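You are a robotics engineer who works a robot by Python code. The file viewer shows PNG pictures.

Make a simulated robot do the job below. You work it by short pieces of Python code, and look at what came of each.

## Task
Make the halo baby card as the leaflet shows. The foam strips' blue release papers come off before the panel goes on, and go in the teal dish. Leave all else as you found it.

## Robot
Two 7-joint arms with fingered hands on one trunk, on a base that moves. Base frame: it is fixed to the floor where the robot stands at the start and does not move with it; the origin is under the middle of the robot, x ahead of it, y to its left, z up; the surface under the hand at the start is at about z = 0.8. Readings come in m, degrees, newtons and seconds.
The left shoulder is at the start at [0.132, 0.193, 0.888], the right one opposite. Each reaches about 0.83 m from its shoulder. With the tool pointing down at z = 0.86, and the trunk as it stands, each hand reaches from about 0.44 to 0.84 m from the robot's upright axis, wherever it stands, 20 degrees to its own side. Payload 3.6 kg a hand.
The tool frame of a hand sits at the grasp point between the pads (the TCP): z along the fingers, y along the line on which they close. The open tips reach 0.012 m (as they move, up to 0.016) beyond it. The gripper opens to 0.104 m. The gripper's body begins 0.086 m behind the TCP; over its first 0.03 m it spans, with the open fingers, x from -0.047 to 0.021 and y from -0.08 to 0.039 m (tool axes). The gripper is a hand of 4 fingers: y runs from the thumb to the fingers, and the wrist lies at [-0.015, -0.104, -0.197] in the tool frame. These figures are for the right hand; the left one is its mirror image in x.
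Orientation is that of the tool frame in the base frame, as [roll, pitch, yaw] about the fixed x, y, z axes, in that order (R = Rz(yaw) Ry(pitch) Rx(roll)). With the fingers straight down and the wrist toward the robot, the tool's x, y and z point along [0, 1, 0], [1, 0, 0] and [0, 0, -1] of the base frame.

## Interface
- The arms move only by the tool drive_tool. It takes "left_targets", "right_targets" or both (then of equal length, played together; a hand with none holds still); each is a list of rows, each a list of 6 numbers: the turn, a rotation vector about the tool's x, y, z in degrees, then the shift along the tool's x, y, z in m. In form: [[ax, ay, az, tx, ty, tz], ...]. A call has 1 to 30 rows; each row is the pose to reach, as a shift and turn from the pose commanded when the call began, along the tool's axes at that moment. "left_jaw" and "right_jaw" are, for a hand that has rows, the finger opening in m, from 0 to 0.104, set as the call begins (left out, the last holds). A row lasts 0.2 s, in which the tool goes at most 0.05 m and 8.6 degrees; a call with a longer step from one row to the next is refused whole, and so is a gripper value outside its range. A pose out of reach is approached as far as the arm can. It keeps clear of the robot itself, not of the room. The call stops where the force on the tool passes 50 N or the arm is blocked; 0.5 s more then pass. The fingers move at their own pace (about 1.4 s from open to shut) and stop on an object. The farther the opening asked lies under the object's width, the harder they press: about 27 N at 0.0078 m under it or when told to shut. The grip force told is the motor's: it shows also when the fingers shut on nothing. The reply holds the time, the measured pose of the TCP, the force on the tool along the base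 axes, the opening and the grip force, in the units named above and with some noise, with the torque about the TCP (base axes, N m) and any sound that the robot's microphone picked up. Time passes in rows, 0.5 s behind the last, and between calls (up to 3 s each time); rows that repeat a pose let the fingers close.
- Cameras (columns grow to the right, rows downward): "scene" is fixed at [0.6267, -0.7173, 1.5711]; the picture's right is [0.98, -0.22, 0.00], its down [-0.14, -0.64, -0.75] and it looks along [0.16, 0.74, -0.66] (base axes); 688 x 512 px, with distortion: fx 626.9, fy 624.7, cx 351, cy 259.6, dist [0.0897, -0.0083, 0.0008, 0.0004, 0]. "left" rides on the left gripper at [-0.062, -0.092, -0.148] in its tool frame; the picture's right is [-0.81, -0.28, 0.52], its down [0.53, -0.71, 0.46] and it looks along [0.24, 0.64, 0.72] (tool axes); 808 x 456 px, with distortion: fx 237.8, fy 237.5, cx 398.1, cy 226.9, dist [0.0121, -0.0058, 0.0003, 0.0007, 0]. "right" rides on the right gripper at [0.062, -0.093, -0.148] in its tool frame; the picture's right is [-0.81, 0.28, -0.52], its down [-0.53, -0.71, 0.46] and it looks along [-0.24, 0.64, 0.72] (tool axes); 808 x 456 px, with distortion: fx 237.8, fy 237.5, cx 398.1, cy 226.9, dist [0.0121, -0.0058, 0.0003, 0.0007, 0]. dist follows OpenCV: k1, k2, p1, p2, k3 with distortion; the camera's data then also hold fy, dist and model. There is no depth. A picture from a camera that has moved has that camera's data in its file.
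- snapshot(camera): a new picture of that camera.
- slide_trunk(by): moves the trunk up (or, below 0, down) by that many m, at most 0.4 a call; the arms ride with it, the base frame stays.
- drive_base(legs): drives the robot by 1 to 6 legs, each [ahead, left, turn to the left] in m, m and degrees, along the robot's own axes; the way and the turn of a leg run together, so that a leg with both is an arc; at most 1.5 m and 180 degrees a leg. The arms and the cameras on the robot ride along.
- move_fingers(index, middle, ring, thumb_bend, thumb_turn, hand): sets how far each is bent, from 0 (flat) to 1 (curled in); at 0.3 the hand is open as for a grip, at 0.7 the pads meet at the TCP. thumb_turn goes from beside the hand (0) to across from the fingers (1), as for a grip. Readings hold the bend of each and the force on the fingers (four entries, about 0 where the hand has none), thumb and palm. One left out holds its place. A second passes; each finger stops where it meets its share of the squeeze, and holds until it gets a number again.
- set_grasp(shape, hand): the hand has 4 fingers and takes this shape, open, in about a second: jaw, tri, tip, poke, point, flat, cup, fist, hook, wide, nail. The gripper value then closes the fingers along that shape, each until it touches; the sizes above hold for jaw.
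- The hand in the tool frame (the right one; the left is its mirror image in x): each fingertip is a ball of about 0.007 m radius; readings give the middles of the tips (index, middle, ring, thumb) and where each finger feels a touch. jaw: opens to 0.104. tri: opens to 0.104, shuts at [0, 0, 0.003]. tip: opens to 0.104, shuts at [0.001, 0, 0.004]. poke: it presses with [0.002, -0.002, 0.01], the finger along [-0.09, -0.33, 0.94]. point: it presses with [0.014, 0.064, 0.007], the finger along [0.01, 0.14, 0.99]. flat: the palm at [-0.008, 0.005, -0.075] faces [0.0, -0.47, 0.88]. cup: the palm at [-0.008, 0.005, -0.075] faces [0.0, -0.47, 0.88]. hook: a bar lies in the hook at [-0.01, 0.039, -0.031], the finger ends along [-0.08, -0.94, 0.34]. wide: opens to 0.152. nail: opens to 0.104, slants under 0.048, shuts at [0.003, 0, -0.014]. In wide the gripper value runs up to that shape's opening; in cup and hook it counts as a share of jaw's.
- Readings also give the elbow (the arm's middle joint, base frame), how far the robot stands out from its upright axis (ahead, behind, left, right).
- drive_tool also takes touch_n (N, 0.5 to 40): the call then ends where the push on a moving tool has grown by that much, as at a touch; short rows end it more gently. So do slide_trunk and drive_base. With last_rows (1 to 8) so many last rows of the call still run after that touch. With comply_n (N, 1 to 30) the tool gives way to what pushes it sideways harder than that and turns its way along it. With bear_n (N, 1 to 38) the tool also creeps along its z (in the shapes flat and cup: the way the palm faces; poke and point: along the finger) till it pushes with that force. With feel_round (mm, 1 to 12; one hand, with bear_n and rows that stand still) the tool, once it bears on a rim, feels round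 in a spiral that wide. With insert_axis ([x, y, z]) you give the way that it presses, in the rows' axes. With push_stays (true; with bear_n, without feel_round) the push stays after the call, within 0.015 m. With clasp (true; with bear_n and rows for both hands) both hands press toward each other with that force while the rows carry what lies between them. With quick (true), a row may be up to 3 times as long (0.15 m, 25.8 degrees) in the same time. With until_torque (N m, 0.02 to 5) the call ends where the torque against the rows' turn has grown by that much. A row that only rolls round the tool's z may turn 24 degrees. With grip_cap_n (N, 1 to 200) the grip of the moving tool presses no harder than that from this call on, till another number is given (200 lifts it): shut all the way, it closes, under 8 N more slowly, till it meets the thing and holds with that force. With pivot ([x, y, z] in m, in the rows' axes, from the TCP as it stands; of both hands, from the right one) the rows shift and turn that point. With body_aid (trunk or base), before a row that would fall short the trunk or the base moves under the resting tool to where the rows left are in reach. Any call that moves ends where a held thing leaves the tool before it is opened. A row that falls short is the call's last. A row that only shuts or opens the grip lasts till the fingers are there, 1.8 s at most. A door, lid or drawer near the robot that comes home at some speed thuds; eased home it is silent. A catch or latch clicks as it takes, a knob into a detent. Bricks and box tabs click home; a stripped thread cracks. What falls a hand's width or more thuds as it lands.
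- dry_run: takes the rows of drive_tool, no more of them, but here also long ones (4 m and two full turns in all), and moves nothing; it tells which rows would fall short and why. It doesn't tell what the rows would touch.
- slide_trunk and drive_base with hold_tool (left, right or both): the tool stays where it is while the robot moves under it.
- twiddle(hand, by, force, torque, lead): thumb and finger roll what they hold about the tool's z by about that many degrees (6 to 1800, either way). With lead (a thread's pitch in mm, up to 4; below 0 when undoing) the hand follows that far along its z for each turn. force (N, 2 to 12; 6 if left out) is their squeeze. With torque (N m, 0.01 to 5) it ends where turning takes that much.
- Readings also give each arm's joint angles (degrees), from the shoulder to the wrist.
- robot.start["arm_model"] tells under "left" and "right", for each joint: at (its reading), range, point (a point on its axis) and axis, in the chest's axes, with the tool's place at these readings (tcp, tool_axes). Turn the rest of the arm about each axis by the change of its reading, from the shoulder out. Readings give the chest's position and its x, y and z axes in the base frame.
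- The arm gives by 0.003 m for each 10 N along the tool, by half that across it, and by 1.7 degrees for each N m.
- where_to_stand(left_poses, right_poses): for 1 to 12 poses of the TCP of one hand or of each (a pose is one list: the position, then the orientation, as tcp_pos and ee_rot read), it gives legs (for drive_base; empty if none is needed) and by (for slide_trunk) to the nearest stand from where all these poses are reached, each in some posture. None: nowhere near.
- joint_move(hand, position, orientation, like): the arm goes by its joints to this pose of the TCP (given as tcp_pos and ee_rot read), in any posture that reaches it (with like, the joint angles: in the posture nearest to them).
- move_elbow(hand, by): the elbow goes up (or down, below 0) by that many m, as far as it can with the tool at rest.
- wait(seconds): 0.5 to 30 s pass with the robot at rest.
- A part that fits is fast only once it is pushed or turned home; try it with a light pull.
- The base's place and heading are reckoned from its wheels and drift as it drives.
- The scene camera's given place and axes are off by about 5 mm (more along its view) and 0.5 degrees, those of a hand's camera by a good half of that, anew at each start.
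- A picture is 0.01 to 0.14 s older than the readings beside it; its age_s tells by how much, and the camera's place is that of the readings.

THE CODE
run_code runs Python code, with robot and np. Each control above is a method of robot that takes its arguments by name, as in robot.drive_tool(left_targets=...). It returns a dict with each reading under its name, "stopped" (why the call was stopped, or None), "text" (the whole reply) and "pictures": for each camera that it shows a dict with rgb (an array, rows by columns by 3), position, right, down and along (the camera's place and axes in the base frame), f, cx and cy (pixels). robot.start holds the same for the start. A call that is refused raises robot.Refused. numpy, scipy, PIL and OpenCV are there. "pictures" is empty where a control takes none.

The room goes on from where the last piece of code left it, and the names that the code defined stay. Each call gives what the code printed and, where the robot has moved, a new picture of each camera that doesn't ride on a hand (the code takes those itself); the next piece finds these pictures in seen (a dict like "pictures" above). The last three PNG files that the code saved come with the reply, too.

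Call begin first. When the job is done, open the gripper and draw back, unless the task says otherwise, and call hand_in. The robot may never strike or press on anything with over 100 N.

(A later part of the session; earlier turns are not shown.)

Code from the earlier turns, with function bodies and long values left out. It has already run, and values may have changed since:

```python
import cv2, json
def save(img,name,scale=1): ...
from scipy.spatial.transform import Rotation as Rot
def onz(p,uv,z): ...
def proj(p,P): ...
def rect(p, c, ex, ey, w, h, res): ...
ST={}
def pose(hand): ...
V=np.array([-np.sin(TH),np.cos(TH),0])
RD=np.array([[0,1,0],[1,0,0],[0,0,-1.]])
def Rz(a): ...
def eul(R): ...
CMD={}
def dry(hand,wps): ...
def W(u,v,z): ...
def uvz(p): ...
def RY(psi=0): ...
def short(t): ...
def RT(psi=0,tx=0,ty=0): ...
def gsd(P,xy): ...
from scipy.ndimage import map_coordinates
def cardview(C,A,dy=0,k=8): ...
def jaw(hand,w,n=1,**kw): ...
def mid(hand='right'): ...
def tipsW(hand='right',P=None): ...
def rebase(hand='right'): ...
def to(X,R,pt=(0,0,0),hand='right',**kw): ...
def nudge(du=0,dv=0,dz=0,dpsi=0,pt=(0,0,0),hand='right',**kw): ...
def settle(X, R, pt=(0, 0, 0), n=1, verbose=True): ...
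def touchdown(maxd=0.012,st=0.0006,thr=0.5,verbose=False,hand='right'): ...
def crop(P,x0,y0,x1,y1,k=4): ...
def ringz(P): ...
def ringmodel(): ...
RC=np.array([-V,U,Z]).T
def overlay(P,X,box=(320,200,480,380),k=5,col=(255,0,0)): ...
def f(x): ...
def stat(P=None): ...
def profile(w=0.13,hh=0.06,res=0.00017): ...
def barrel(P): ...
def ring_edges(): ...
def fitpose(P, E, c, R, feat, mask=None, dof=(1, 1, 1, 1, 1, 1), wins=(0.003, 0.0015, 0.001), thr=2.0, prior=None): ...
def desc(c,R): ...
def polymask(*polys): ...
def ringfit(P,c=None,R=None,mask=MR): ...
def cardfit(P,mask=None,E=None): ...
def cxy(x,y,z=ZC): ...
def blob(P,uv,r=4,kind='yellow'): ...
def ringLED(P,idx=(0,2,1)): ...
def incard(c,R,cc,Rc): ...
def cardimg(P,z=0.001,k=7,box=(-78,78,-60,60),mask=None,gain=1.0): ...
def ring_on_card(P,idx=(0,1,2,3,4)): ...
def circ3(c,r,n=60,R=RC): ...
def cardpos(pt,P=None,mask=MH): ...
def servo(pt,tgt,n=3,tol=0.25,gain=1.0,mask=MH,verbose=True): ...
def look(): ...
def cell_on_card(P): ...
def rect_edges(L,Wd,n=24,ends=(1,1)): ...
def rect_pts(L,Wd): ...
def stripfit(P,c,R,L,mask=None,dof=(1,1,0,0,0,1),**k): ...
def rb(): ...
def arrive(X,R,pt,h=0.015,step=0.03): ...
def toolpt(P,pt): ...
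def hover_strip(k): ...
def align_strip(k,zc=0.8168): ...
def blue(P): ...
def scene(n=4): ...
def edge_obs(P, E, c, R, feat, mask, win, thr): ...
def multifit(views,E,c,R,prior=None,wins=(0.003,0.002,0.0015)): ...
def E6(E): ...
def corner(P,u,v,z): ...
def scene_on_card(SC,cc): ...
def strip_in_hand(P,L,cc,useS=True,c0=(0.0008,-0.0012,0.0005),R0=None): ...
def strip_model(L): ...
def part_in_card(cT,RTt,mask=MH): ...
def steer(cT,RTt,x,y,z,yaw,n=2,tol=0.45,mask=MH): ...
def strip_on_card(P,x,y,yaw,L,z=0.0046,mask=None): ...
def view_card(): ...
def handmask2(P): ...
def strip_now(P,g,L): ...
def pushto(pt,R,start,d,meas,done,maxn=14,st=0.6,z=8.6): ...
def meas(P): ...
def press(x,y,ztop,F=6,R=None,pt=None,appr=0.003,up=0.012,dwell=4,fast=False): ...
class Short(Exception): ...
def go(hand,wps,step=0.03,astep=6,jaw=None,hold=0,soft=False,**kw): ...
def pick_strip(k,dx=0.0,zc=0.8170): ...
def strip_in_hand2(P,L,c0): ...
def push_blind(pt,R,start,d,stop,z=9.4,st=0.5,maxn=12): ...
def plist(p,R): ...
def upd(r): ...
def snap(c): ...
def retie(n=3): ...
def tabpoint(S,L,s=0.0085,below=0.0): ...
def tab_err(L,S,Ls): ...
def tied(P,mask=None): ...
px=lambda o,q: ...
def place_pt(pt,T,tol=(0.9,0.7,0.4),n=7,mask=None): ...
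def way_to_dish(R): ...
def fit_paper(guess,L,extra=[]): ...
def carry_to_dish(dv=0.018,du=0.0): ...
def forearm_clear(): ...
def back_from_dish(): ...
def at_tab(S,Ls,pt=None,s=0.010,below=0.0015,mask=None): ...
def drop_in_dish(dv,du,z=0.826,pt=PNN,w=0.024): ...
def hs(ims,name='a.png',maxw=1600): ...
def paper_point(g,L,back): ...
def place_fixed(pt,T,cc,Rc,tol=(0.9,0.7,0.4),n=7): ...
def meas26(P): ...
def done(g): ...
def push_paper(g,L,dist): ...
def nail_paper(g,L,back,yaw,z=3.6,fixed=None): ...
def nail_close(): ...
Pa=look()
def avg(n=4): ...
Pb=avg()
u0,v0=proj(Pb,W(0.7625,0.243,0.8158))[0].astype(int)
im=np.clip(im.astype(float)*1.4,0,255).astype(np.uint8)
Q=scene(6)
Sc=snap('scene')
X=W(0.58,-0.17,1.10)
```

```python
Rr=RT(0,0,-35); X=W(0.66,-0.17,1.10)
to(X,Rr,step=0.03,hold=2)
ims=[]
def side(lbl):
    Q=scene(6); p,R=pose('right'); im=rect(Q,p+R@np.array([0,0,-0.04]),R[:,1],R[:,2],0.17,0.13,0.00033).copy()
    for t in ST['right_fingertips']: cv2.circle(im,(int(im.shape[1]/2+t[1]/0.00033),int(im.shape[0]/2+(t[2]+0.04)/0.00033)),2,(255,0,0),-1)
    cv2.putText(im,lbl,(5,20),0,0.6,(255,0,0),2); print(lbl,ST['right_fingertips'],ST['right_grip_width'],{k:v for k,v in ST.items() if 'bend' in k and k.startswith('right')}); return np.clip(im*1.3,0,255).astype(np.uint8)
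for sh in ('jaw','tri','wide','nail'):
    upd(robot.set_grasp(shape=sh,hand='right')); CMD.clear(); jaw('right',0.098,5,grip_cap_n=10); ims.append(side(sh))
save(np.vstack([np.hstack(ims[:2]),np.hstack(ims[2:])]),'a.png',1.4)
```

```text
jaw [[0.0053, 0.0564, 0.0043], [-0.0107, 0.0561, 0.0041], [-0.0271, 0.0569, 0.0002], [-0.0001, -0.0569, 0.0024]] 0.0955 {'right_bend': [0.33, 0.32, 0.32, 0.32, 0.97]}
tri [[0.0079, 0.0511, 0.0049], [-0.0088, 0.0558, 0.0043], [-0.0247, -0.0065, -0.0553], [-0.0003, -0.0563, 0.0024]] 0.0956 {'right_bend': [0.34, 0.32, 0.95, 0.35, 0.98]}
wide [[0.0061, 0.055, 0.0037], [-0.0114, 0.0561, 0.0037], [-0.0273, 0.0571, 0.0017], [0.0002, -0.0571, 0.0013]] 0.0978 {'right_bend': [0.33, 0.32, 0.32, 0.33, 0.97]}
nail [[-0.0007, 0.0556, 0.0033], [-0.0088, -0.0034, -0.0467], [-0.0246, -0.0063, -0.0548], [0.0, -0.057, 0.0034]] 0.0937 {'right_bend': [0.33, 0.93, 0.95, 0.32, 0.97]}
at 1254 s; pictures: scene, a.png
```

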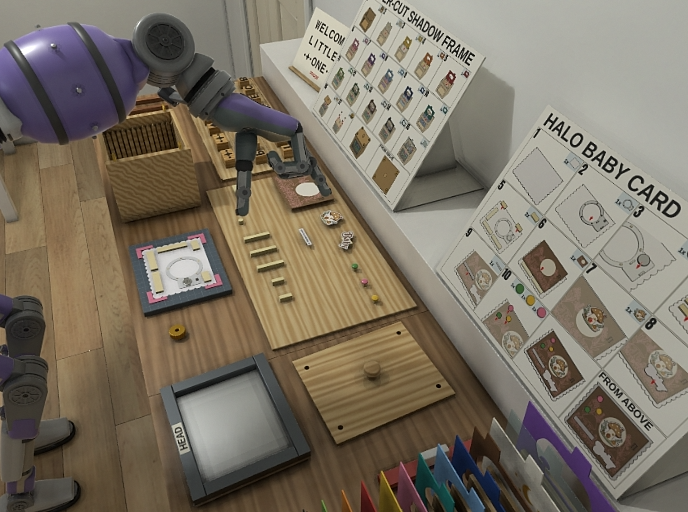

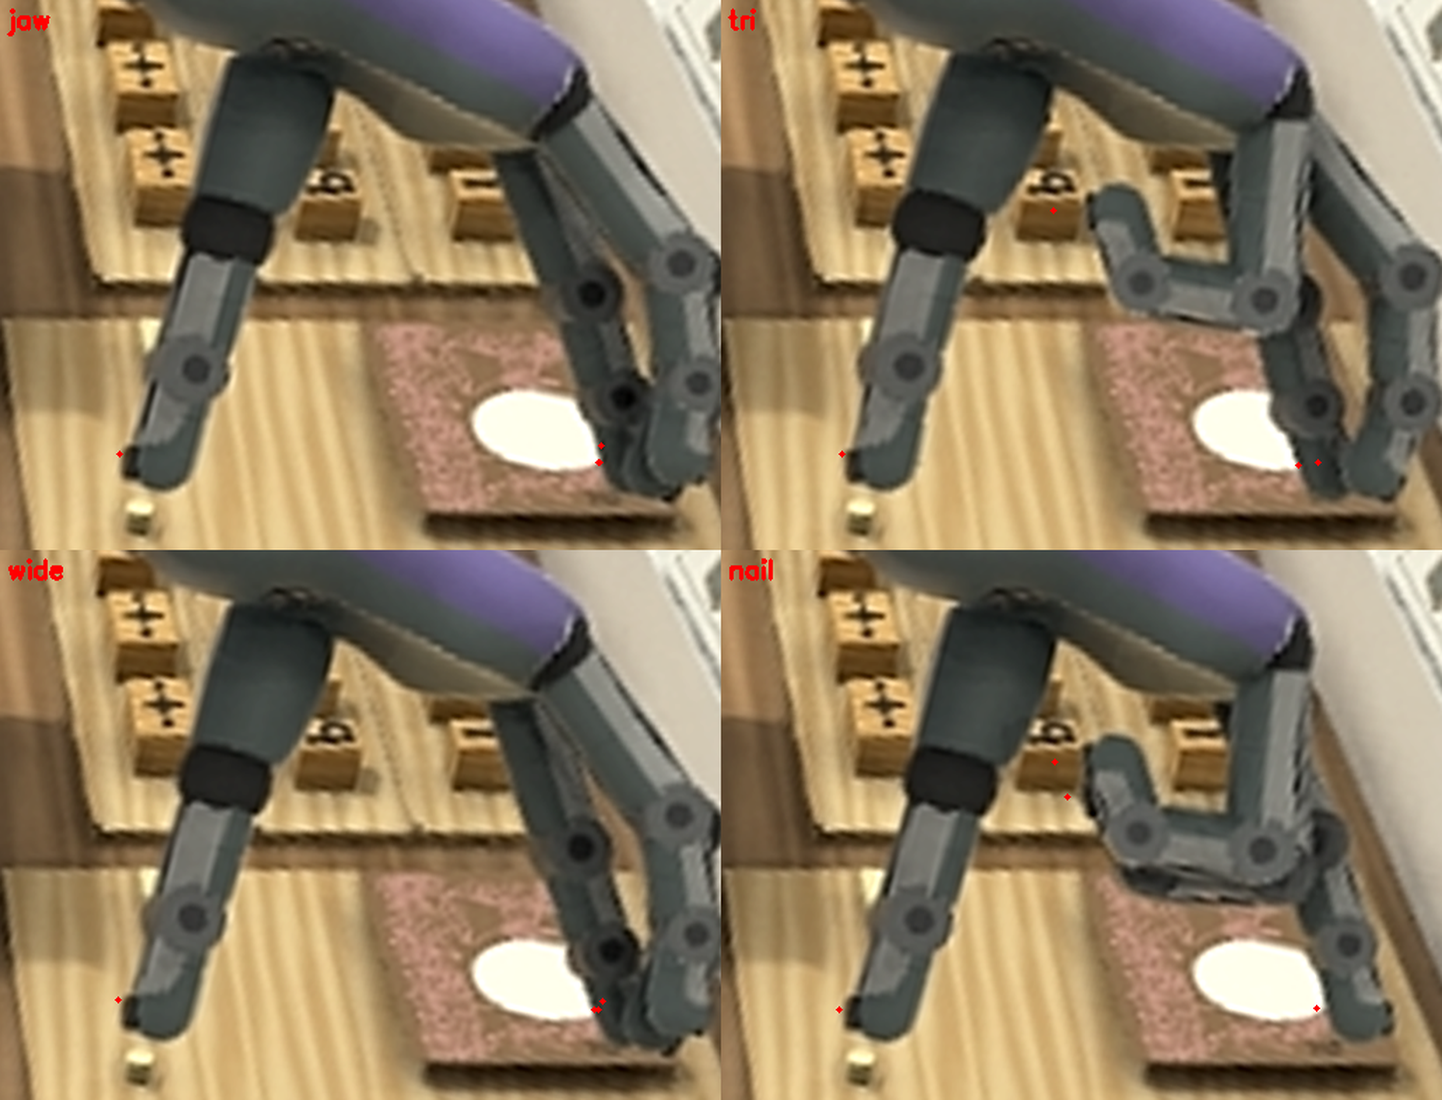

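```python
upd(robot.set_grasp(shape='tri',hand='right')); CMD.clear(); jaw('right',0.104,4,grip_cap_n=3); print(ST['right_fingertips'],ST['right_bend'])
upd(robot.move_fingers(index=0.27,middle=0.29,thumb_bend=0.27,hand='right')); CMD.clear(); print(ST['right_fingertips'],ST['right_bend'])
rb(); to(W(0.62,0.02,0.95),RY(0),step=0.03); to(W(0.74,0.16,0.90),RY(0),step=0.03); P=rb()
def brown(P):
    im=cv2.GaussianBlur(P['rgb'].astype(np.float32),(0,0),0.4); return -im[...,1]
PL,PW=0.127,0.0993
EP=rect_edges(PL,PW,n=30); ZP=0.8158
to(W(0.78,0.19,0.885),RY(0),hold=2); P=avg(3); mk=handmask2(P)
c,R,n,e=fitpose(P,EP,W(0.812,0.243,ZP),RC,brown(P),mk,dof=(1,1,0,0,0,1),thr=1.0); print(uvz(c),eul(RC.T@R),n,e)
save(overlay(P,c+np.c_[EP[:,:2],np.zeros(len(EP))]@R.T,box=(200,130,480,380),k=4),'a.png')
```

```text
[[0.0093, 0.058, 0.0035], [-0.0089, 0.0591, 0.0037], [-0.0246, -0.0063, -0.0548], [0.0003, -0.0603, 0.0016]] [0.3, 0.3, 0.95, 0.34, 0.97]
[[0.0057, 0.0622, 0.0013], [-0.011, 0.0631, 0.0042], [-0.0246, -0.0063, -0.0548], [-0.0001, -0.0615, 0.0003]] [0.29, 0.28, 0.95, 0.23, 0.97]
[0.8132 0.2437 0.8158] [0.     0.     0.3605] 13 0.09977198750710237
at 1262 s; pictures: scene, a.png
```

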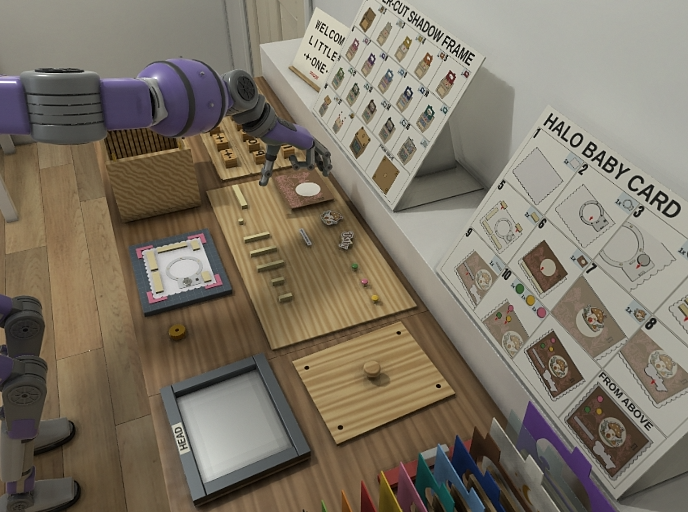

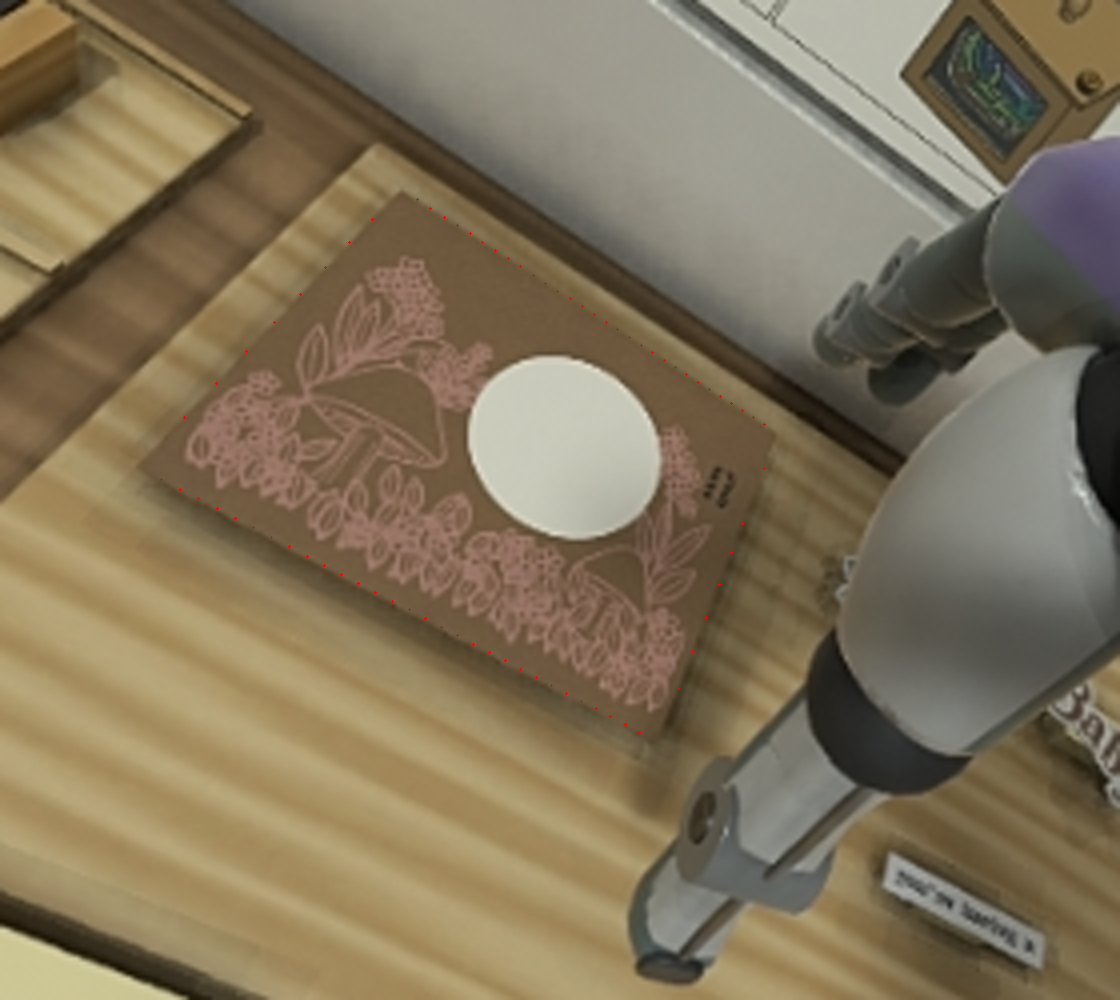

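```python
def brown(P):
    im=cv2.GaussianBlur(P['rgb'].astype(np.float32),(0,0),0.4); return np.clip((im[...,0]-im[...,1])/(im[...,0]+im[...,1]+10),0.03,0.14)*600
Pc=P
def fit_size(P,c,R,mask):
    out=[]
    for ax,half in ((0,PL/2),(1,PW/2)):
        for s in (1,-1):
            t=np.linspace(-0.004,0.004,81); w=np.linspace(-0.42,0.42,40)*(PW if ax==0 else PL); q=np.zeros((40,81,3)); q[...,ax]=s*(half+t)[None]; q[...,1-ax]=w[:,None]
            uv=proj(P,q.reshape(-1,3)@R.T+c); f=map_coordinates(brown(P),uv.T[::-1],order=1).reshape(40,81)
            o=[]
            for part in (f[:20],f[20:]):
                g=-np.gradient(cv2.GaussianBlur(part.mean(0)[None],(0,0),2)[0]); o.append(round(t[np.argmax(g)]*1000,2))
            out.append(o)
    return out
c=W(0.812,0.243,ZP)
for Q in (Pa,Pb,Pc): print(fit_size(Q,c,RC,None))
hs([np.clip(brown(Pc)[130:380,200:480]*3,0,255).astype(np.uint8)[...,None].repeat(3,2)]); print(eul(RC), RC[:,0]@-V)
```

```text
[[np.float64(1.3), np.float64(1.5)], [np.float64(-0.2), np.float64(-0.2)], [np.float64(0.3), np.float64(0.7)], [np.float64(0.7), np.float64(0.6)]]
[[np.float64(2.5), np.float64(2.5)], [np.float64(0.2), np.float64(0.3)], [np.float64(-1.9), np.float64(-1.7)], [np.float64(-2.9), np.float64(3.6)]]
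[[np.float64(-2.0), np.float64(0.9)], [np.float64(0.5), np.float64(0.7)], [np.float64(0.9), np.float64(1.3)], [np.float64(0.6), np.float64(0.1)]]
[  0.    0.  -79.8] 0.9999999999999999
at 1262 s; pictures: a.png
```

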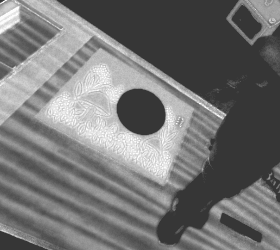

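```python
PL,PW=0.1267,0.0994; PC0=W(0.8121,0.2428,ZP)
def warp(P,img,c,R,w,h,res):
    Q=dict(P); Q['rgb']=img; return rect(Q,c,R[:,0],-R[:,1],w+1e-9,h+1e-9,res)
def hp(im,m,s):
    m=m.astype(np.float32); a=cv2.GaussianBlur(im*m,(0,0),s)/(cv2.GaussianBlur(m,(0,0),s)+1e-4); return (im-a)*m
def lum(P): return np.log(P['rgb'].astype(np.float32)@np.array([0.6,0.3,0.1],np.float32)+8)
def mktex(P,c,R,w,h,res=0.0005,valid=None):
    t=warp(P,lum(P),c,R,w,h,res); return dict(t=t,w=w,h=h,res=res,valid=np.ones(t.shape,bool) if valid is None else valid)
def texfit(P,T,c,R,mask=None,dof=(1,1,1,1,1,1),blurs=(3,1.2),prior=None,hs_=6):
    img=lum(P); dof=np.array(dof,bool); c=np.array(c,float)
    ok=np.ones(img.shape,np.float32) if mask is None else (mask==0).astype(np.float32)
    for b in blurs:
        m=(warp(P,ok,c,R,T['w'],T['h'],T['res'])>0.99)&T['valid']; m=cv2.erode(m.astype(np.uint8),np.ones((3,3),np.uint8))>0
        F=lambda im:cv2.GaussianBlur(hp(im,m,max(hs_,b*3)),(0,0),b)[m][::3]
        a=F(T['t']); a/=np.linalg.norm(a)
        def mv(y):
            x=np.zeros(6); x[dof]=y; return c+x[:3]/1000,Rot.from_rotvec(np.radians(x[3:])).as_matrix()@R
        def f(y):
            cc,Rn=mv(y); g=F(warp(P,img,cc,Rn,T['w'],T['h'],T['res'])); r=g/np.linalg.norm(g)-a
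            return np.r_[r,prior(cc,Rn)] if prior else r
        y=np.zeros(dof.sum())
        for it in range(12):
            r0=f(y); J=np.stack([(f(y+d*0.15)-f(y-d*0.15))/0.3 for d in np.eye(len(y))],1); st=-np.linalg.solve(J.T@J+1e-6*np.eye(len(y)),J.T@r0); st*=min(1,2/(np.abs(st).max()+1e-9)); y=y+st
            if np.abs(st).max()<0.02: break
        sc=1-0.5*(f(y)[:len(a)]**2).sum(); c,R=mv(y)
    return c,R,round(float(sc),3),round(float(m.mean()),2)
TP=mktex(Pa,PC0,RC,0.123,0.096)
for Q,mk in ((Pa,None),(Pb,None),(Pc,None)):
    c,R,sc,fr=texfit(Q,TP,PC0,RC,mk); print(uvz(c),eul(RC.T@R),sc,fr)
    c,R,sc,fr=texfit(Q,TP,PC0,RC,mk,dof=(1,1,0,0,0,1)); print('   ',uvz(c),eul(RC.T@R),sc,fr)
```

```text
[0.8121 0.2428 0.8158] [0. 0. 0.] 1.0 1.0
    [0.8121 0.2428 0.8158] [0. 0. 0.] 1.0 1.0
[0.8132 0.2438 0.8154] [-0.0194 -0.0605  0.1658] 0.958 1.0
    [0.8127 0.2436 0.8158] [0.   0.   0.22] 0.956 1.0
[0.8127 0.2436 0.8158] [0.1812 0.0901 0.2586] 0.981 1.0
    [0.8127 0.2436 0.8158] [0.     0.     0.2322] 0.98 1.0
at 1262 s; pictures: none, as the robot has not moved
```

```python
RPn=RT(0,-0.9,0); PTP=np.array([0.0,0.0,0.0032])
def openmask(P):
    m=polymask([(418,240),(430,190),(470,150),(808,150),(808,456),(595,456),(555,360),(490,320),(450,325),(410,310),(404,280)])
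    t=np.array(ST['right_fingertips'])
    for k,tail,r in ((0,(470,180),11),(1,(470,200),11),(3,(425,300),19)):
        q=proj(P,toolpt(P,t[k]))[0].astype(int); cv2.circle(m,tuple(int(a) for a in q),r,1,-1); cv2.line(m,tuple(int(a) for a in q),tail,1,2*r+6)
    return m
PAN=[W(0.8127,0.2436,ZP),RC.copy()]
def panel_now(P=None,dof=(1,1,1,1,1,1),mk=None):
    P=P or look(); c,R,sc,fr=texfit(P,TP,PAN[0],PAN[1],openmask(P) if mk is None else mk,dof=dof); Rt=P['tcp'][1]
    return c,R,P,Rt.T@(c-P['tcpb'])*1000,np.degrees(Rot.from_matrix((Rt@RD.T@Rz(-90)).T@R).as_rotvec()),sc,fr
def show(o): print('panel',uvz(o[0]),eul(RC.T@o[1]).round(2),'| in tool',o[3].round(1),o[4].round(1),o[5],o[6])
r=to(W(0.8115,0.2436,0.86),RPn,PTP,step=0.015,touch_n=3); print(r['stopped']); rb()
r=to(W(0.8120,0.2436,0.83),RPn,PTP,step=0.008,touch_n=2.5); print(r['stopped'])
o=panel_now(); show(o); stat(); print(ST['right_fingertips'],forearm_clear())
save(crop(o[2],230,140,500,400,4),'a.png')
```

```text
None
None
panel [0.8125 0.243  0.8157] [-0.04 -0.    0.17] | in tool [ 0.4 -0.5 17.4] [-1.1  0.2  0. ] 0.96 0.64
w 0.1079 ff [0.1, 0.0, 0.0, 0.0, 0.1, 0.1] F [0.38, 0.08, 0.56] touch None 
[[0.0062, 0.0609, 0.0019], [-0.011, 0.0631, 0.0042], [-0.0246, -0.0063, -0.0548], [-0.0001, -0.0615, 0.0003]] 0.128
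at 1267 s; pictures: scene, a.png
```

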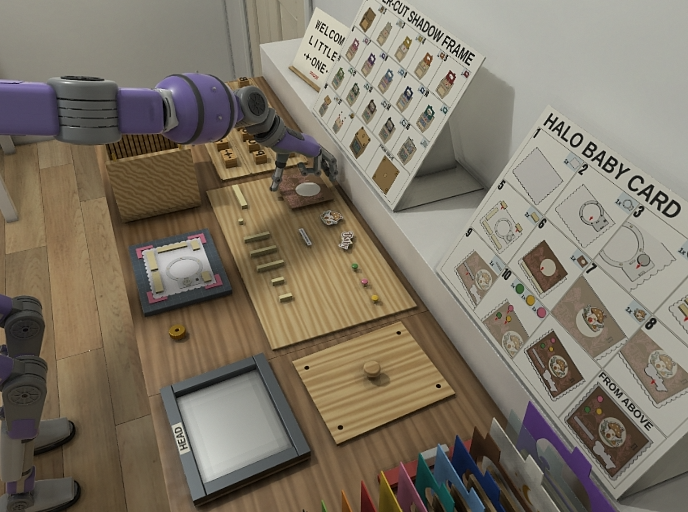

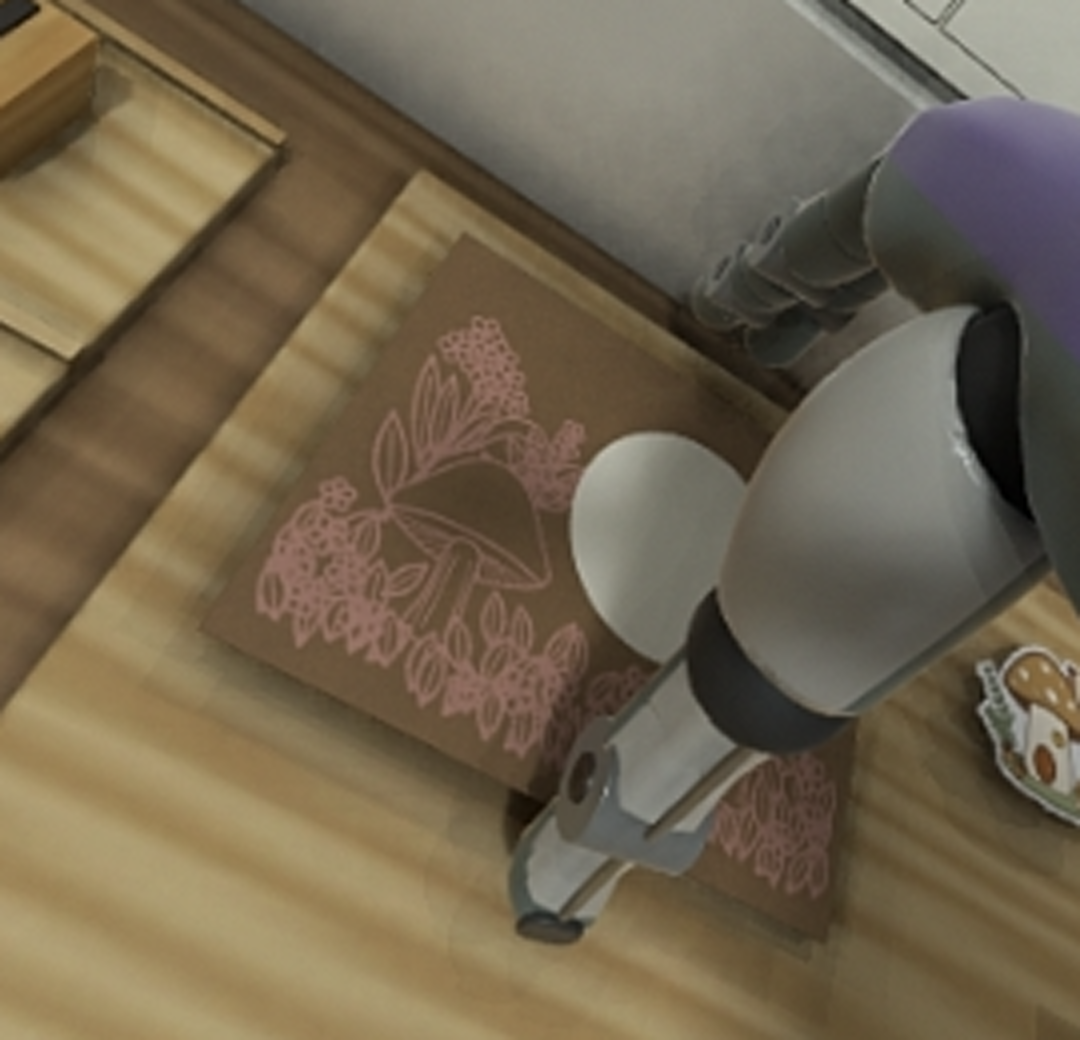

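```python
def panel_servo(tgt,n=5,tol=(1.0,0.6,0.35)):
    for i in range(n):
        o=panel_now(); d=o[3]-np.array(tgt); f=max(ST['right_finger forces'])
        if (np.abs(d)<tol).all() or f>1: break
        d=uvz(o[2]['tcp'][1]@d)/1000*(1.0 if np.linalg.norm(d)>3 else 0.6); nudge(du=d[0],dv=d[1],dz=d[2],step=0.004,hold=2)
    show(o); stat(); return o
o=panel_servo((0,0,6),n=2); o=panel_servo((0,0,2.3))
r=jaw('right',0.088,9,grip_cap_n=3); stat(); print(ST['right_fingertips']); o=panel_now(); show(o)
r=jaw('right',0.088,9); stat(); print(ST['right_fingertips']); o=panel_now(); show(o)
save(crop(o[2],230,140,500,400,4),'a.png')
```

```text
panel [0.8126 0.2424 0.8158] [0.01 0.02 0.06] | in tool [ 0.  -0.2  6.8] [-1.  0. -0.] 0.948 0.61
w 0.1079 ff [0.0, 0.0, 0.0, 0.0, 0.0, 0.1] F [0.08, -0.3, -0.26] touch None 
panel [0.8122 0.2437 0.8153] [-0.13 -0.07  0.15] | in tool [ 0.  -0.1  2.5] [-1.  0. -0.] 0.945 0.59
w 0.1079 ff [0.0, 0.1, 0.1, 0.1, 0.0, 0.1] F [0.29, -0.22, -0.18] touch None 
w 0.095 ff [1.5, 1.2, 0.0, 0.0, 2.6, 0.0] F [0.25, -0.25, 0.79] touch [[0.0097, 0.0496, 0.0028], [-0.0083, 0.0504, 0.0036], [0.0001, -0.0497, 0.0006]] 
[[0.0088, 0.0558, 0.0039], [-0.0093, 0.056, 0.0044], [-0.0252, -0.0064, -0.0601], [0.0001, -0.0564, 0.0034]]
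panel [0.8125 0.2441 0.8155] [-0.19  0.04  0.81] | in tool [0.2 0.1 2.6] [-1.1  0.2  0.6] 0.952 0.57
w 0.0957 ff [2.0, 1.2, 0.1, 0.1, 2.6, 0.0] F [0.22, -0.09, 1.08] touch [[0.0095, 0.0493, 0.0039], [-0.0087, 0.0488, 0.0041], [0.0001, -0.0498, 0.0009]] 
[[0.009, 0.0549, 0.0041], [-0.0087, 0.0552, 0.0038], [-0.025, -0.0063, -0.061], [-0.0004, -0.057, 0.002]]
panel [0.8121 0.2442 0.8153] [-0.16 -0.03  0.73] | in tool [ 0.2 -0.3  2.7] [-1.1  0.1  0.6] 0.948 0.57
at 1274 s; pictures: scene, a.png
```

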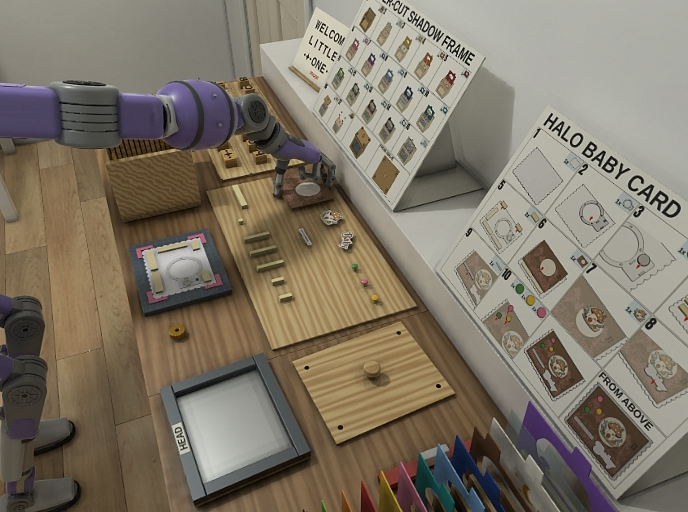

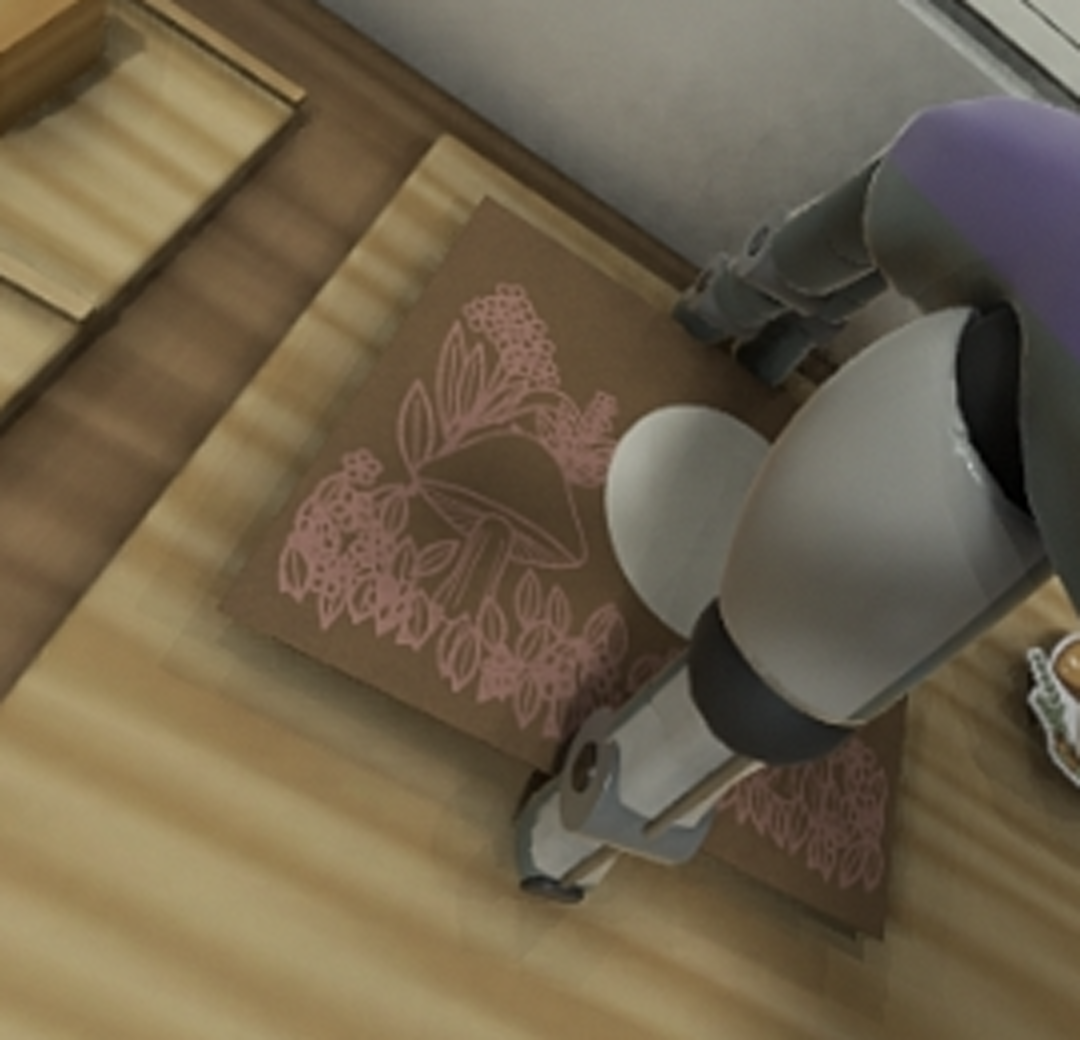

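```python
for i in range(3):
    r=nudge(dz=0.001,hold=3); stat(); o=panel_now(); show(o)
    if r['stopped'] or o[3][2]>4.5: break
```

```text
w 0.0957 ff [1.6, 1.0, 0.0, 0.0, 2.6, 0.0] F [0.05, -0.2, 0.2] touch [[0.0089, 0.0487, 0.0053], [-0.0091, 0.0495, 0.0049], [0.0002, -0.0495, 0.0023]] 
panel [0.8119 0.2439 0.8172] [-0.45  0.02  0.72] | in tool [ 0.3 -0.5  3.5] [-1.5  0.2  0.6] 0.948 0.58
w 0.0956 ff [1.3, 1.1, 0.0, 0.0, 2.4, 0.0] F [-0.34, 0.5, 0.32] touch [[0.0089, 0.0492, 0.005], [-0.009, 0.0495, 0.0046], [-0.0005, -0.0499, 0.0024]] 
panel [0.812  0.244  0.8164] [-0.99 -0.58  1.27] | in tool [ 0.1 -0.6  3.9] [-2.  -0.4  1.1] 0.947 0.58
w 0.0936 ff [1.1, 1.0, 0.0, 0.1, 2.4, 0.0] F [-0.23, -0.3, 1.34] touch [[0.0097, 0.0502, 0.0082], [-0.0077, 0.0505, 0.0087], [-0.0001, -0.0489, 0.0001]] 
panel [0.8136 0.2443 0.8181] [-3.76  0.25  1.18] | in tool [0.3 0.6 4.3] [-4.8  0.3  1. ] 0.939 0.58
at 1276 s; pictures: scene
```

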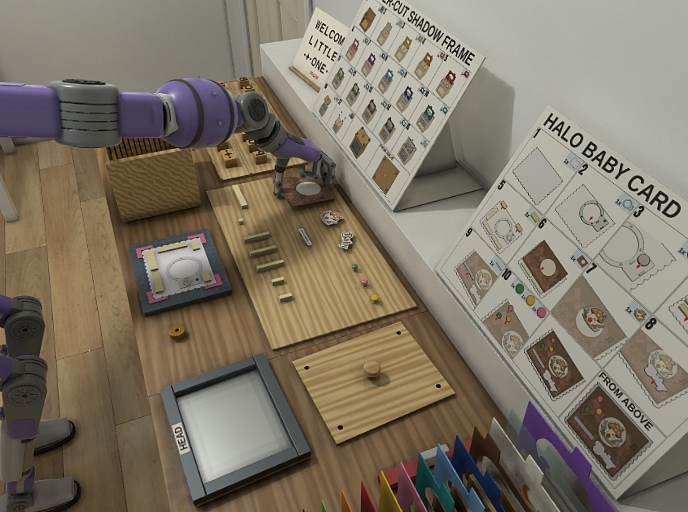

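```python
r=jaw('right',0.104,5); stat(); upd(robot.move_fingers(index=0.27,middle=0.29,thumb_bend=0.27,hand='right')); CMD.clear(); rb(); o=panel_now(); show(o); print(ST.get('sound'),ST['right_fingertips'])
save(crop(o[2],230,140,500,400,4),'a.png')
```

```text
w 0.1021 ff [0.1, 0.1, 0.1, 0.1, 0.1, 0.1] F [-0.06, 0.19, 0.27] touch None 
panel [0.8123 0.2436 0.8153] [-0.17  0.05  1.29] | in tool [-0.1 -0.4  5.6] [-1.   0.1  1.1] 0.949 0.6
None [[0.0071, 0.061, 0.0022], [-0.0104, 0.0625, 0.0039], [-0.025, -0.0063, -0.061], [0.0001, -0.062, 0.0013]]
at 1280 s; pictures: scene, a.png
```

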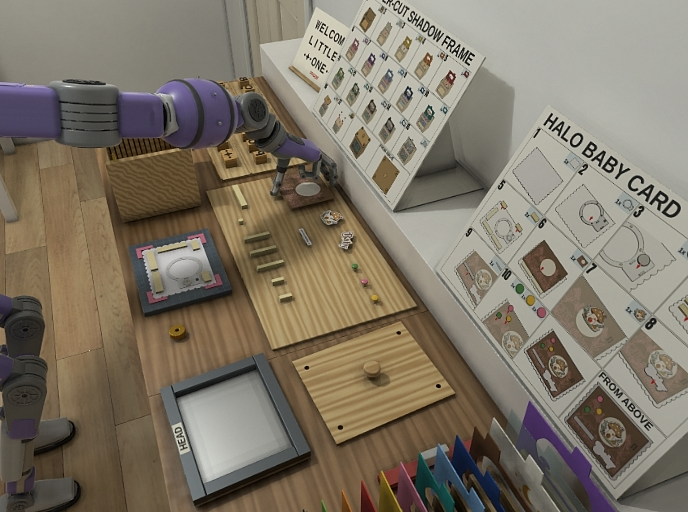

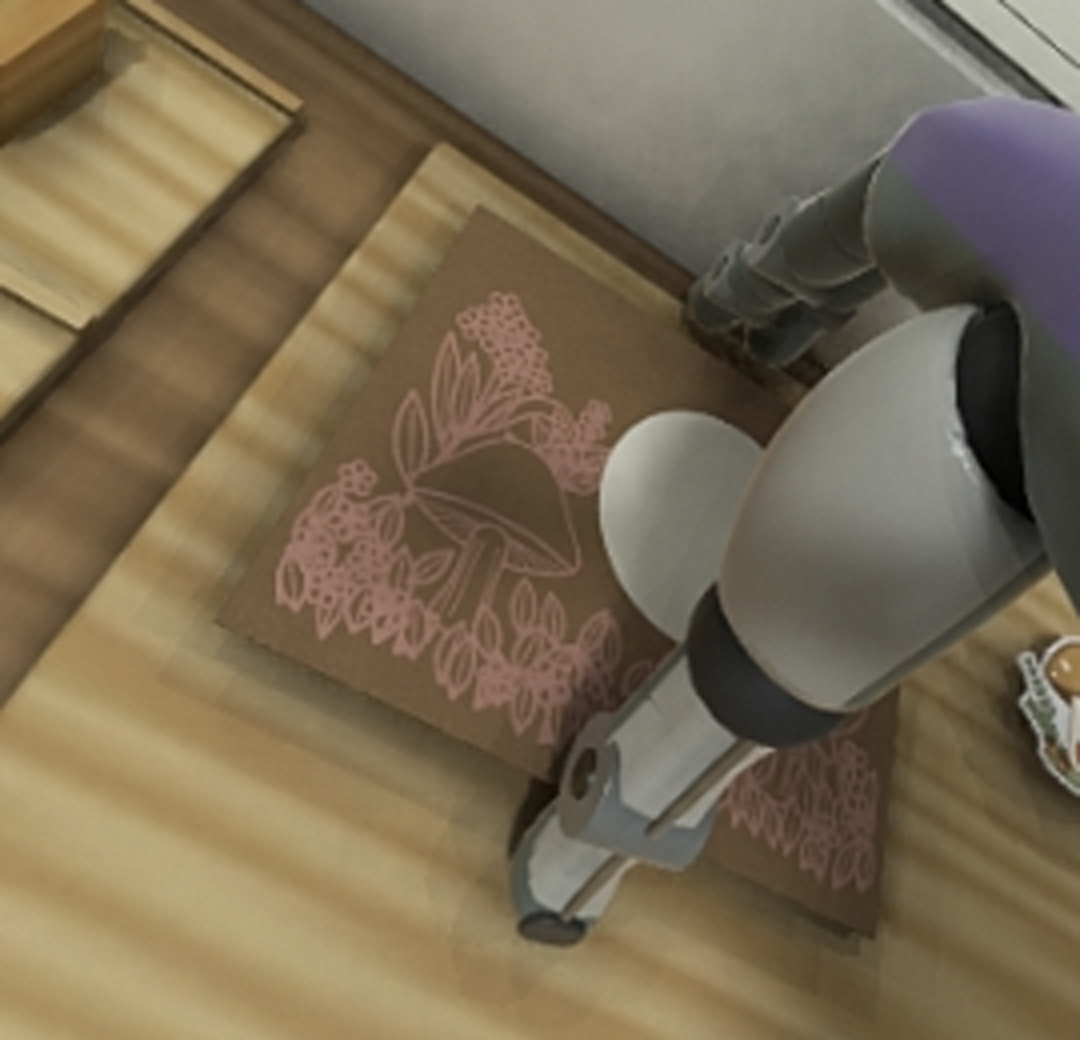

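```python
PAN=[o[0].copy(),o[1].copy()]
nudge(dpsi=1.0,pt=PTP)
o=panel_servo((0,0,1.3))
r=jaw('right',0.088,10,grip_cap_n=1.5); stat(); o=panel_now(); show(o)
if not r['stopped']:
    r=nudge(dz=0.004,step=0.002,hold=1); stat(); o=panel_now(); show(o); t0=ST['clock']
    for i in range(4):
        if r['stopped'] or o[3][2]>4.0: break
        r=nudge(hold=4); stat(); PAN=[o[0].copy(),o[1].copy()]; o=panel_now(); show(o); print(ST['clock']-t0)
```

```text
panel [0.8118 0.243  0.816 ] [ 0.01 -0.1   1.21] | in tool [0.4 0.3 1.1] [-1.   0.   0.6] 0.946 0.58
w 0.1059 ff [0.1, 0.0, 0.0, 0.1, 0.0, 0.1] F [-0.16, 0.5, -0.13] touch None 
w 0.0951 ff [2.1, 0.1, 0.0, 0.0, 2.2, 0.0] F [-0.04, -0.21, 0.86] touch [[0.0076, 0.047, 0.0021], [0.0018, -0.0524, 0.0007]] 
panel [0.8098 0.2445 0.8161] [-0.42  0.01  2.43] | in tool [ 0.9 -2.3  1.2] [-1.4  0.2  1.7] 0.944 0.57
w 0.095 ff [1.3, 0.4, 0.0, 0.0, 1.7, 0.1] F [-0.04, -0.21, 0.86] touch [[0.0082, 0.0468, 0.0038], [-0.0091, 0.048, 0.0035], [0.0008, -0.0512, -0.0008]] 
panel [0.8112 0.245  0.8193] [-1.26 -3.31  2.25] | in tool [ 1.  -1.8  2.2] [-2.3 -3.1  1.5] 0.943 0.58
w 0.095 ff [1.3, 0.4, 0.0, 0.1, 1.6, 0.0] F [-0.02, 0.07, -0.21] touch [[0.0084, 0.048, 0.0045], [-0.0091, 0.0478, 0.0032], [0.001, -0.0508, -0.0002]] 
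panel [0.8112 0.2447 0.819 ] [-1.36 -2.56  2.19] | in tool [ 1.  -1.8  2.2] [-2.4 -2.4  1.5] 0.941 0.58
1.1000000000001364
w 0.0958 ff [1.3, 0.3, 0.1, 0.1, 1.8, 0.1] F [0.04, -0.07, 0.03] touch [[0.0076, 0.0481, 0.0042], [-0.0093, 0.0477, 0.0037], [0.0003, -0.0513, 0.0008]] 
panel [0.8113 0.2443 0.8186] [-0.81 -2.43  2.65] | in tool [ 0.6 -1.7  2.7] [-1.9 -2.2  1.9] 0.951 0.58
2.2000000000000455
w 0.1006 ff [1.4, 0.4, 0.1, 0.0, 1.8, 0.0] F [0.13, 0.21, -0.01] touch [[0.0077, 0.0478, 0.0045], [-0.0091, 0.0475, 0.0036], [0.0008, -0.0508, 0.0013]] 
panel [0.8114 0.2446 0.8181] [-0.58 -2.39  2.3 ] | in tool [ 0.9 -1.6  3.1] [-1.6 -2.2  1.6] 0.959 0.58
3.2999999999999545
w 0.1006 ff [1.4, 0.4, 0.1, 0.0, 1.8, 0.1] F [-0.02, -0.04, 0.1] touch [[0.0078, 0.0479, 0.0044], [-0.0094, 0.0478, 0.0046], [-0.0002, -0.051, 0.0004]] 
panel [0.8114 0.2446 0.8182] [-0.56 -2.37  2.31] | in tool [ 0.9 -1.7  3.1] [-1.6 -2.2  1.6] 0.957 0.58
4.400000000000091
at 1291 s; pictures: scene
```

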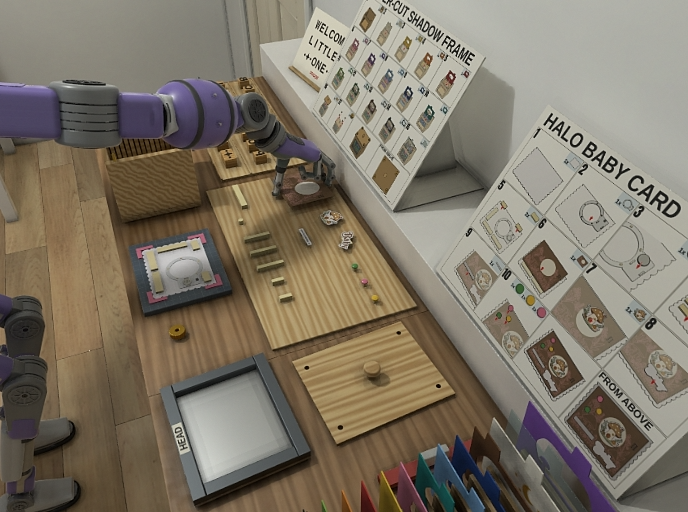

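```python
nudge(dz=-0.0028,step=0.001,hold=2); jaw('right',0.104,5); upd(robot.move_fingers(index=0.27,middle=0.29,thumb_bend=0.27,hand='right')); CMD.clear(); rb()
nudge(dz=0.03,du=-0.001,step=0.006); PAN[0]=W(0.8114,0.2446,ZP); o=panel_now(); show(o); PAN=[o[0].copy(),o[1].copy()]
to(W(0.76,0.20,0.92),RY(0),step=0.02); to(W(0.62,0.02,0.97),RY(0)); to(X,Rr,step=0.03,hold=2)
def side(lbl,yc=0.02):
    Q=scene(6); p,R=pose('right'); im=rect(Q,p+R@np.array([0,yc+0.01,-0.04]),R[:,1],R[:,2],0.20,0.13,0.00038).copy()
    cv2.putText(im,lbl,(5,20),0,0.6,(255,0,0),2); print(lbl,ST['right_fingertips'],ST['right_bend']); return np.clip(im*1.3,0,255).astype(np.uint8)
def mf(**k): upd(robot.move_fingers(hand=k.pop('hand','right'),**k))
def sg(s,hand='right'): upd(robot.set_grasp(shape=s,hand=hand))
ims=[]
sg('nail'); jaw('right',0.048,6,grip_cap_n=10); mf(middle=0.15,ring=0.15); ims.append(side('nail48 mr.15'))
sg('nail'); jaw('right',0.060,6); mf(middle=0.2,ring=0.2); ims.append(side('nail60 mr.2'))
sg('nail'); jaw('right',0.072,6); mf(middle=0.25,ring=0.25); ims.append(side('nail72 mr.25'))
sg('cup'); jaw('right',0.08,5); ims.append(side('cup80'))
jaw('right',0.06,5); mf(thumb_turn=1.0,thumb_bend=0.5); ims.append(side('cup60 t.5'))
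sg('hook'); mf(thumb_turn=1.0,thumb_bend=0.2); ims.append(side('hook t.2'))
save(np.vstack([np.hstack(ims[:3]),np.hstack(ims[3:])]),'a.png')
```

```text
panel [0.8075 0.2444 0.8159] [-0.05  0.06  2.57] | in tool [ 0.9 -4.8 32.6] [-1.1  0.3  1.9] 0.973 0.66
nail48 mr.15 [[0.0014, 0.0326, -0.014], [-0.0099, -0.0003, -0.0351], [-0.0267, -0.0067, -0.0435], [0.0015, -0.0312, -0.014]] [0.59, 0.85, 0.88, 0.39, 1.0]
nail60 mr.2 [[0.0, 0.0369, -0.0054], [-0.0107, -0.0017, -0.0354], [-0.0269, -0.0057, -0.0434], [-0.0003, -0.038, -0.0061]] [0.5, 0.86, 0.88, 0.38, 1.0]
nail72 mr.25 [[0.0007, 0.0428, 0.0041], [-0.0109, -0.0005, -0.0351], [-0.027, -0.0055, -0.0439], [-0.0006, -0.0436, 0.0029]] [0.42, 0.86, 0.88, 0.44, 1.0]
cup80 [[0.0191, 0.0917, -0.021], [-0.0091, 0.103, -0.0156], [-0.037, 0.0933, -0.019], [0.0542, 0.0411, -0.0343]] [0.03, 0.02, 0.02, 0.33, 0.25]
cup60 t.5 [[0.0183, 0.087, -0.015], [-0.0086, 0.0959, -0.0088], [-0.0363, 0.0871, -0.0133], [0.0575, 0.032, -0.0332]] [0.09, 0.07, 0.07, 0.91, 0.26]
hook t.2 [[0.0073, 0.0322, -0.0166], [-0.01, 0.0367, -0.0111], [-0.0272, 0.0319, -0.0158], [0.0773, 0.0186, -0.0373]] [0.59, 0.53, 0.58, 0.32, 0.18]
at 1326 s; pictures: scene, a.png
```

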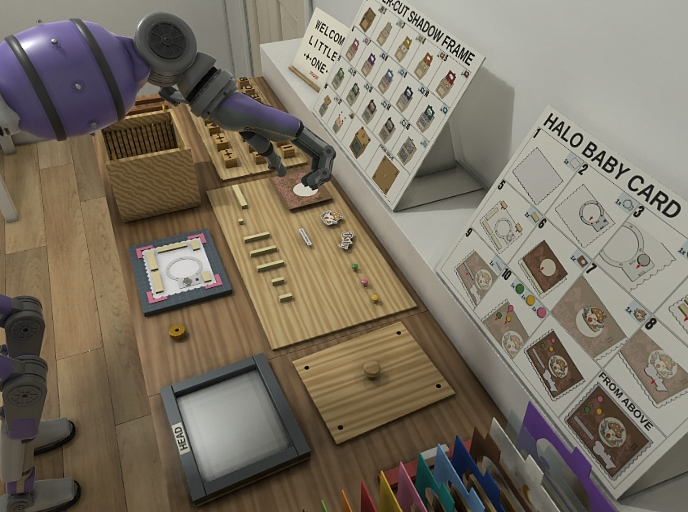

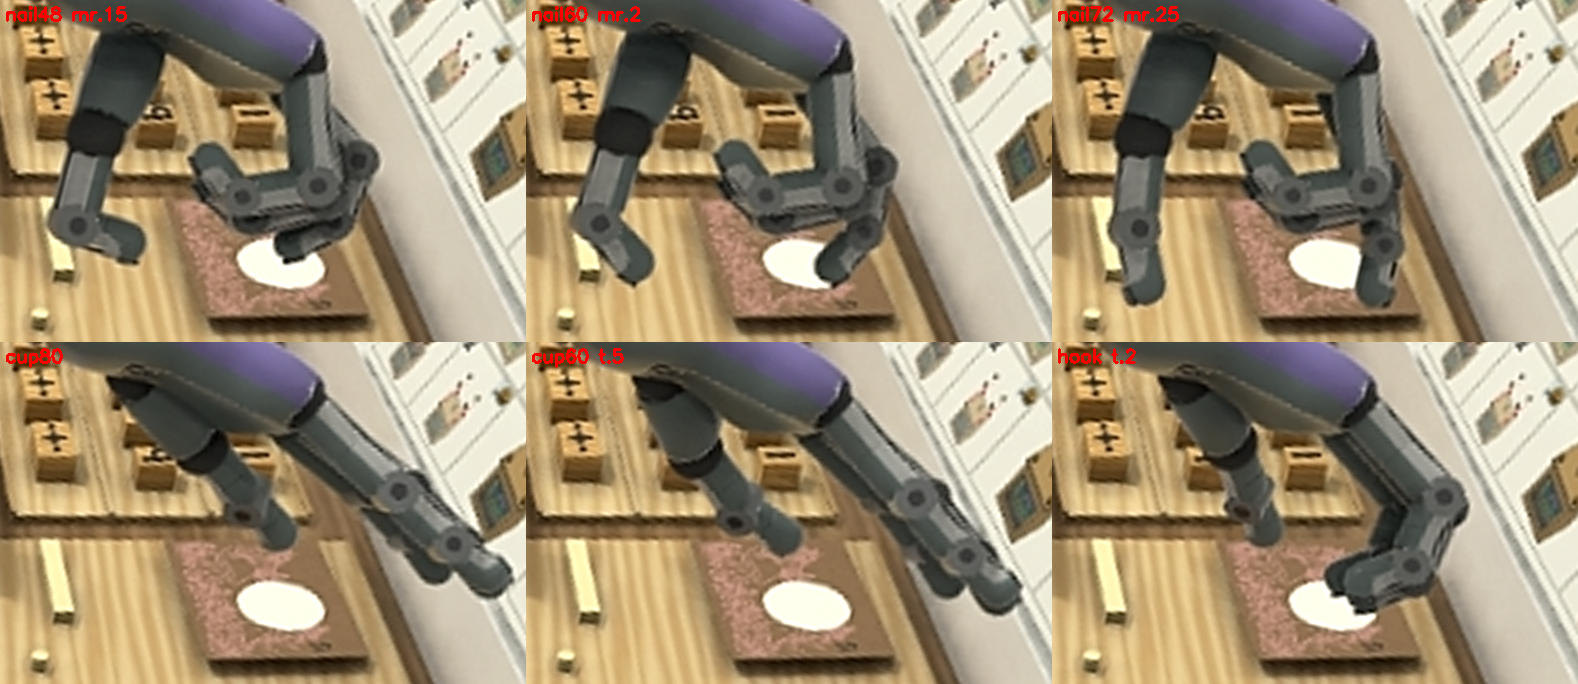

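```python
def wt(s): upd(robot.wait(seconds=s))
ims=[]
sg('nail'); jaw('right',0.056,8,grip_cap_n=200); r=robot.move_fingers(middle=0.15,ring=0.15,hand='right'); upd(r); print(r['text'][:300]); print(ST['right_bend'])
for i in range(3): wt(1.5); print(ST['right_bend'],ST['right_finger forces'])
ims.append(side('nail56 mr.15'))
hs(ims)
```

```text
clock: 1330.3
left_tcp_pos: [0.4073, 0.8921, 1.1979]
left_ee_rot: [-179.8, -0.1, 100.0]
left_force: [-0.2, 0.5, -0.3]
left_mean force: [-0.13, -0.15, -0.26]
left_torque: [0.03, -0.01, 0.01]
left_grip_width: 0.0045
left_grip_force: 0.0
left_shape: nail
left_bend: [0.75, 0.93, 0.95, 0.5, 1.0]
left_fin
[0.53, 0.75, 0.78, 0.38, 1.0]
[0.53, 0.31, 0.41, 0.38, 1.0] [0.0, 0.1, 0.0, 0.0, 0.0, 0.0]
[0.53, 0.15, 0.21, 0.38, 1.0] [0.0, 0.1, 0.0, 0.0, 0.1, 0.0]
[0.53, 0.15, 0.15, 0.38, 1.0] [0.0, 0.1, 0.0, 0.0, 0.0, 0.0]
nail56 mr.15 [[-0.0001, 0.0343, -0.0085], [-0.0105, 0.0844, -0.0035], [-0.0298, 0.0803, -0.0083], [-0.0003, -0.0356, -0.0092]] [0.53, 0.15, 0.15, 0.38, 1.0]
at 1335 s; pictures: scene, a.png
```

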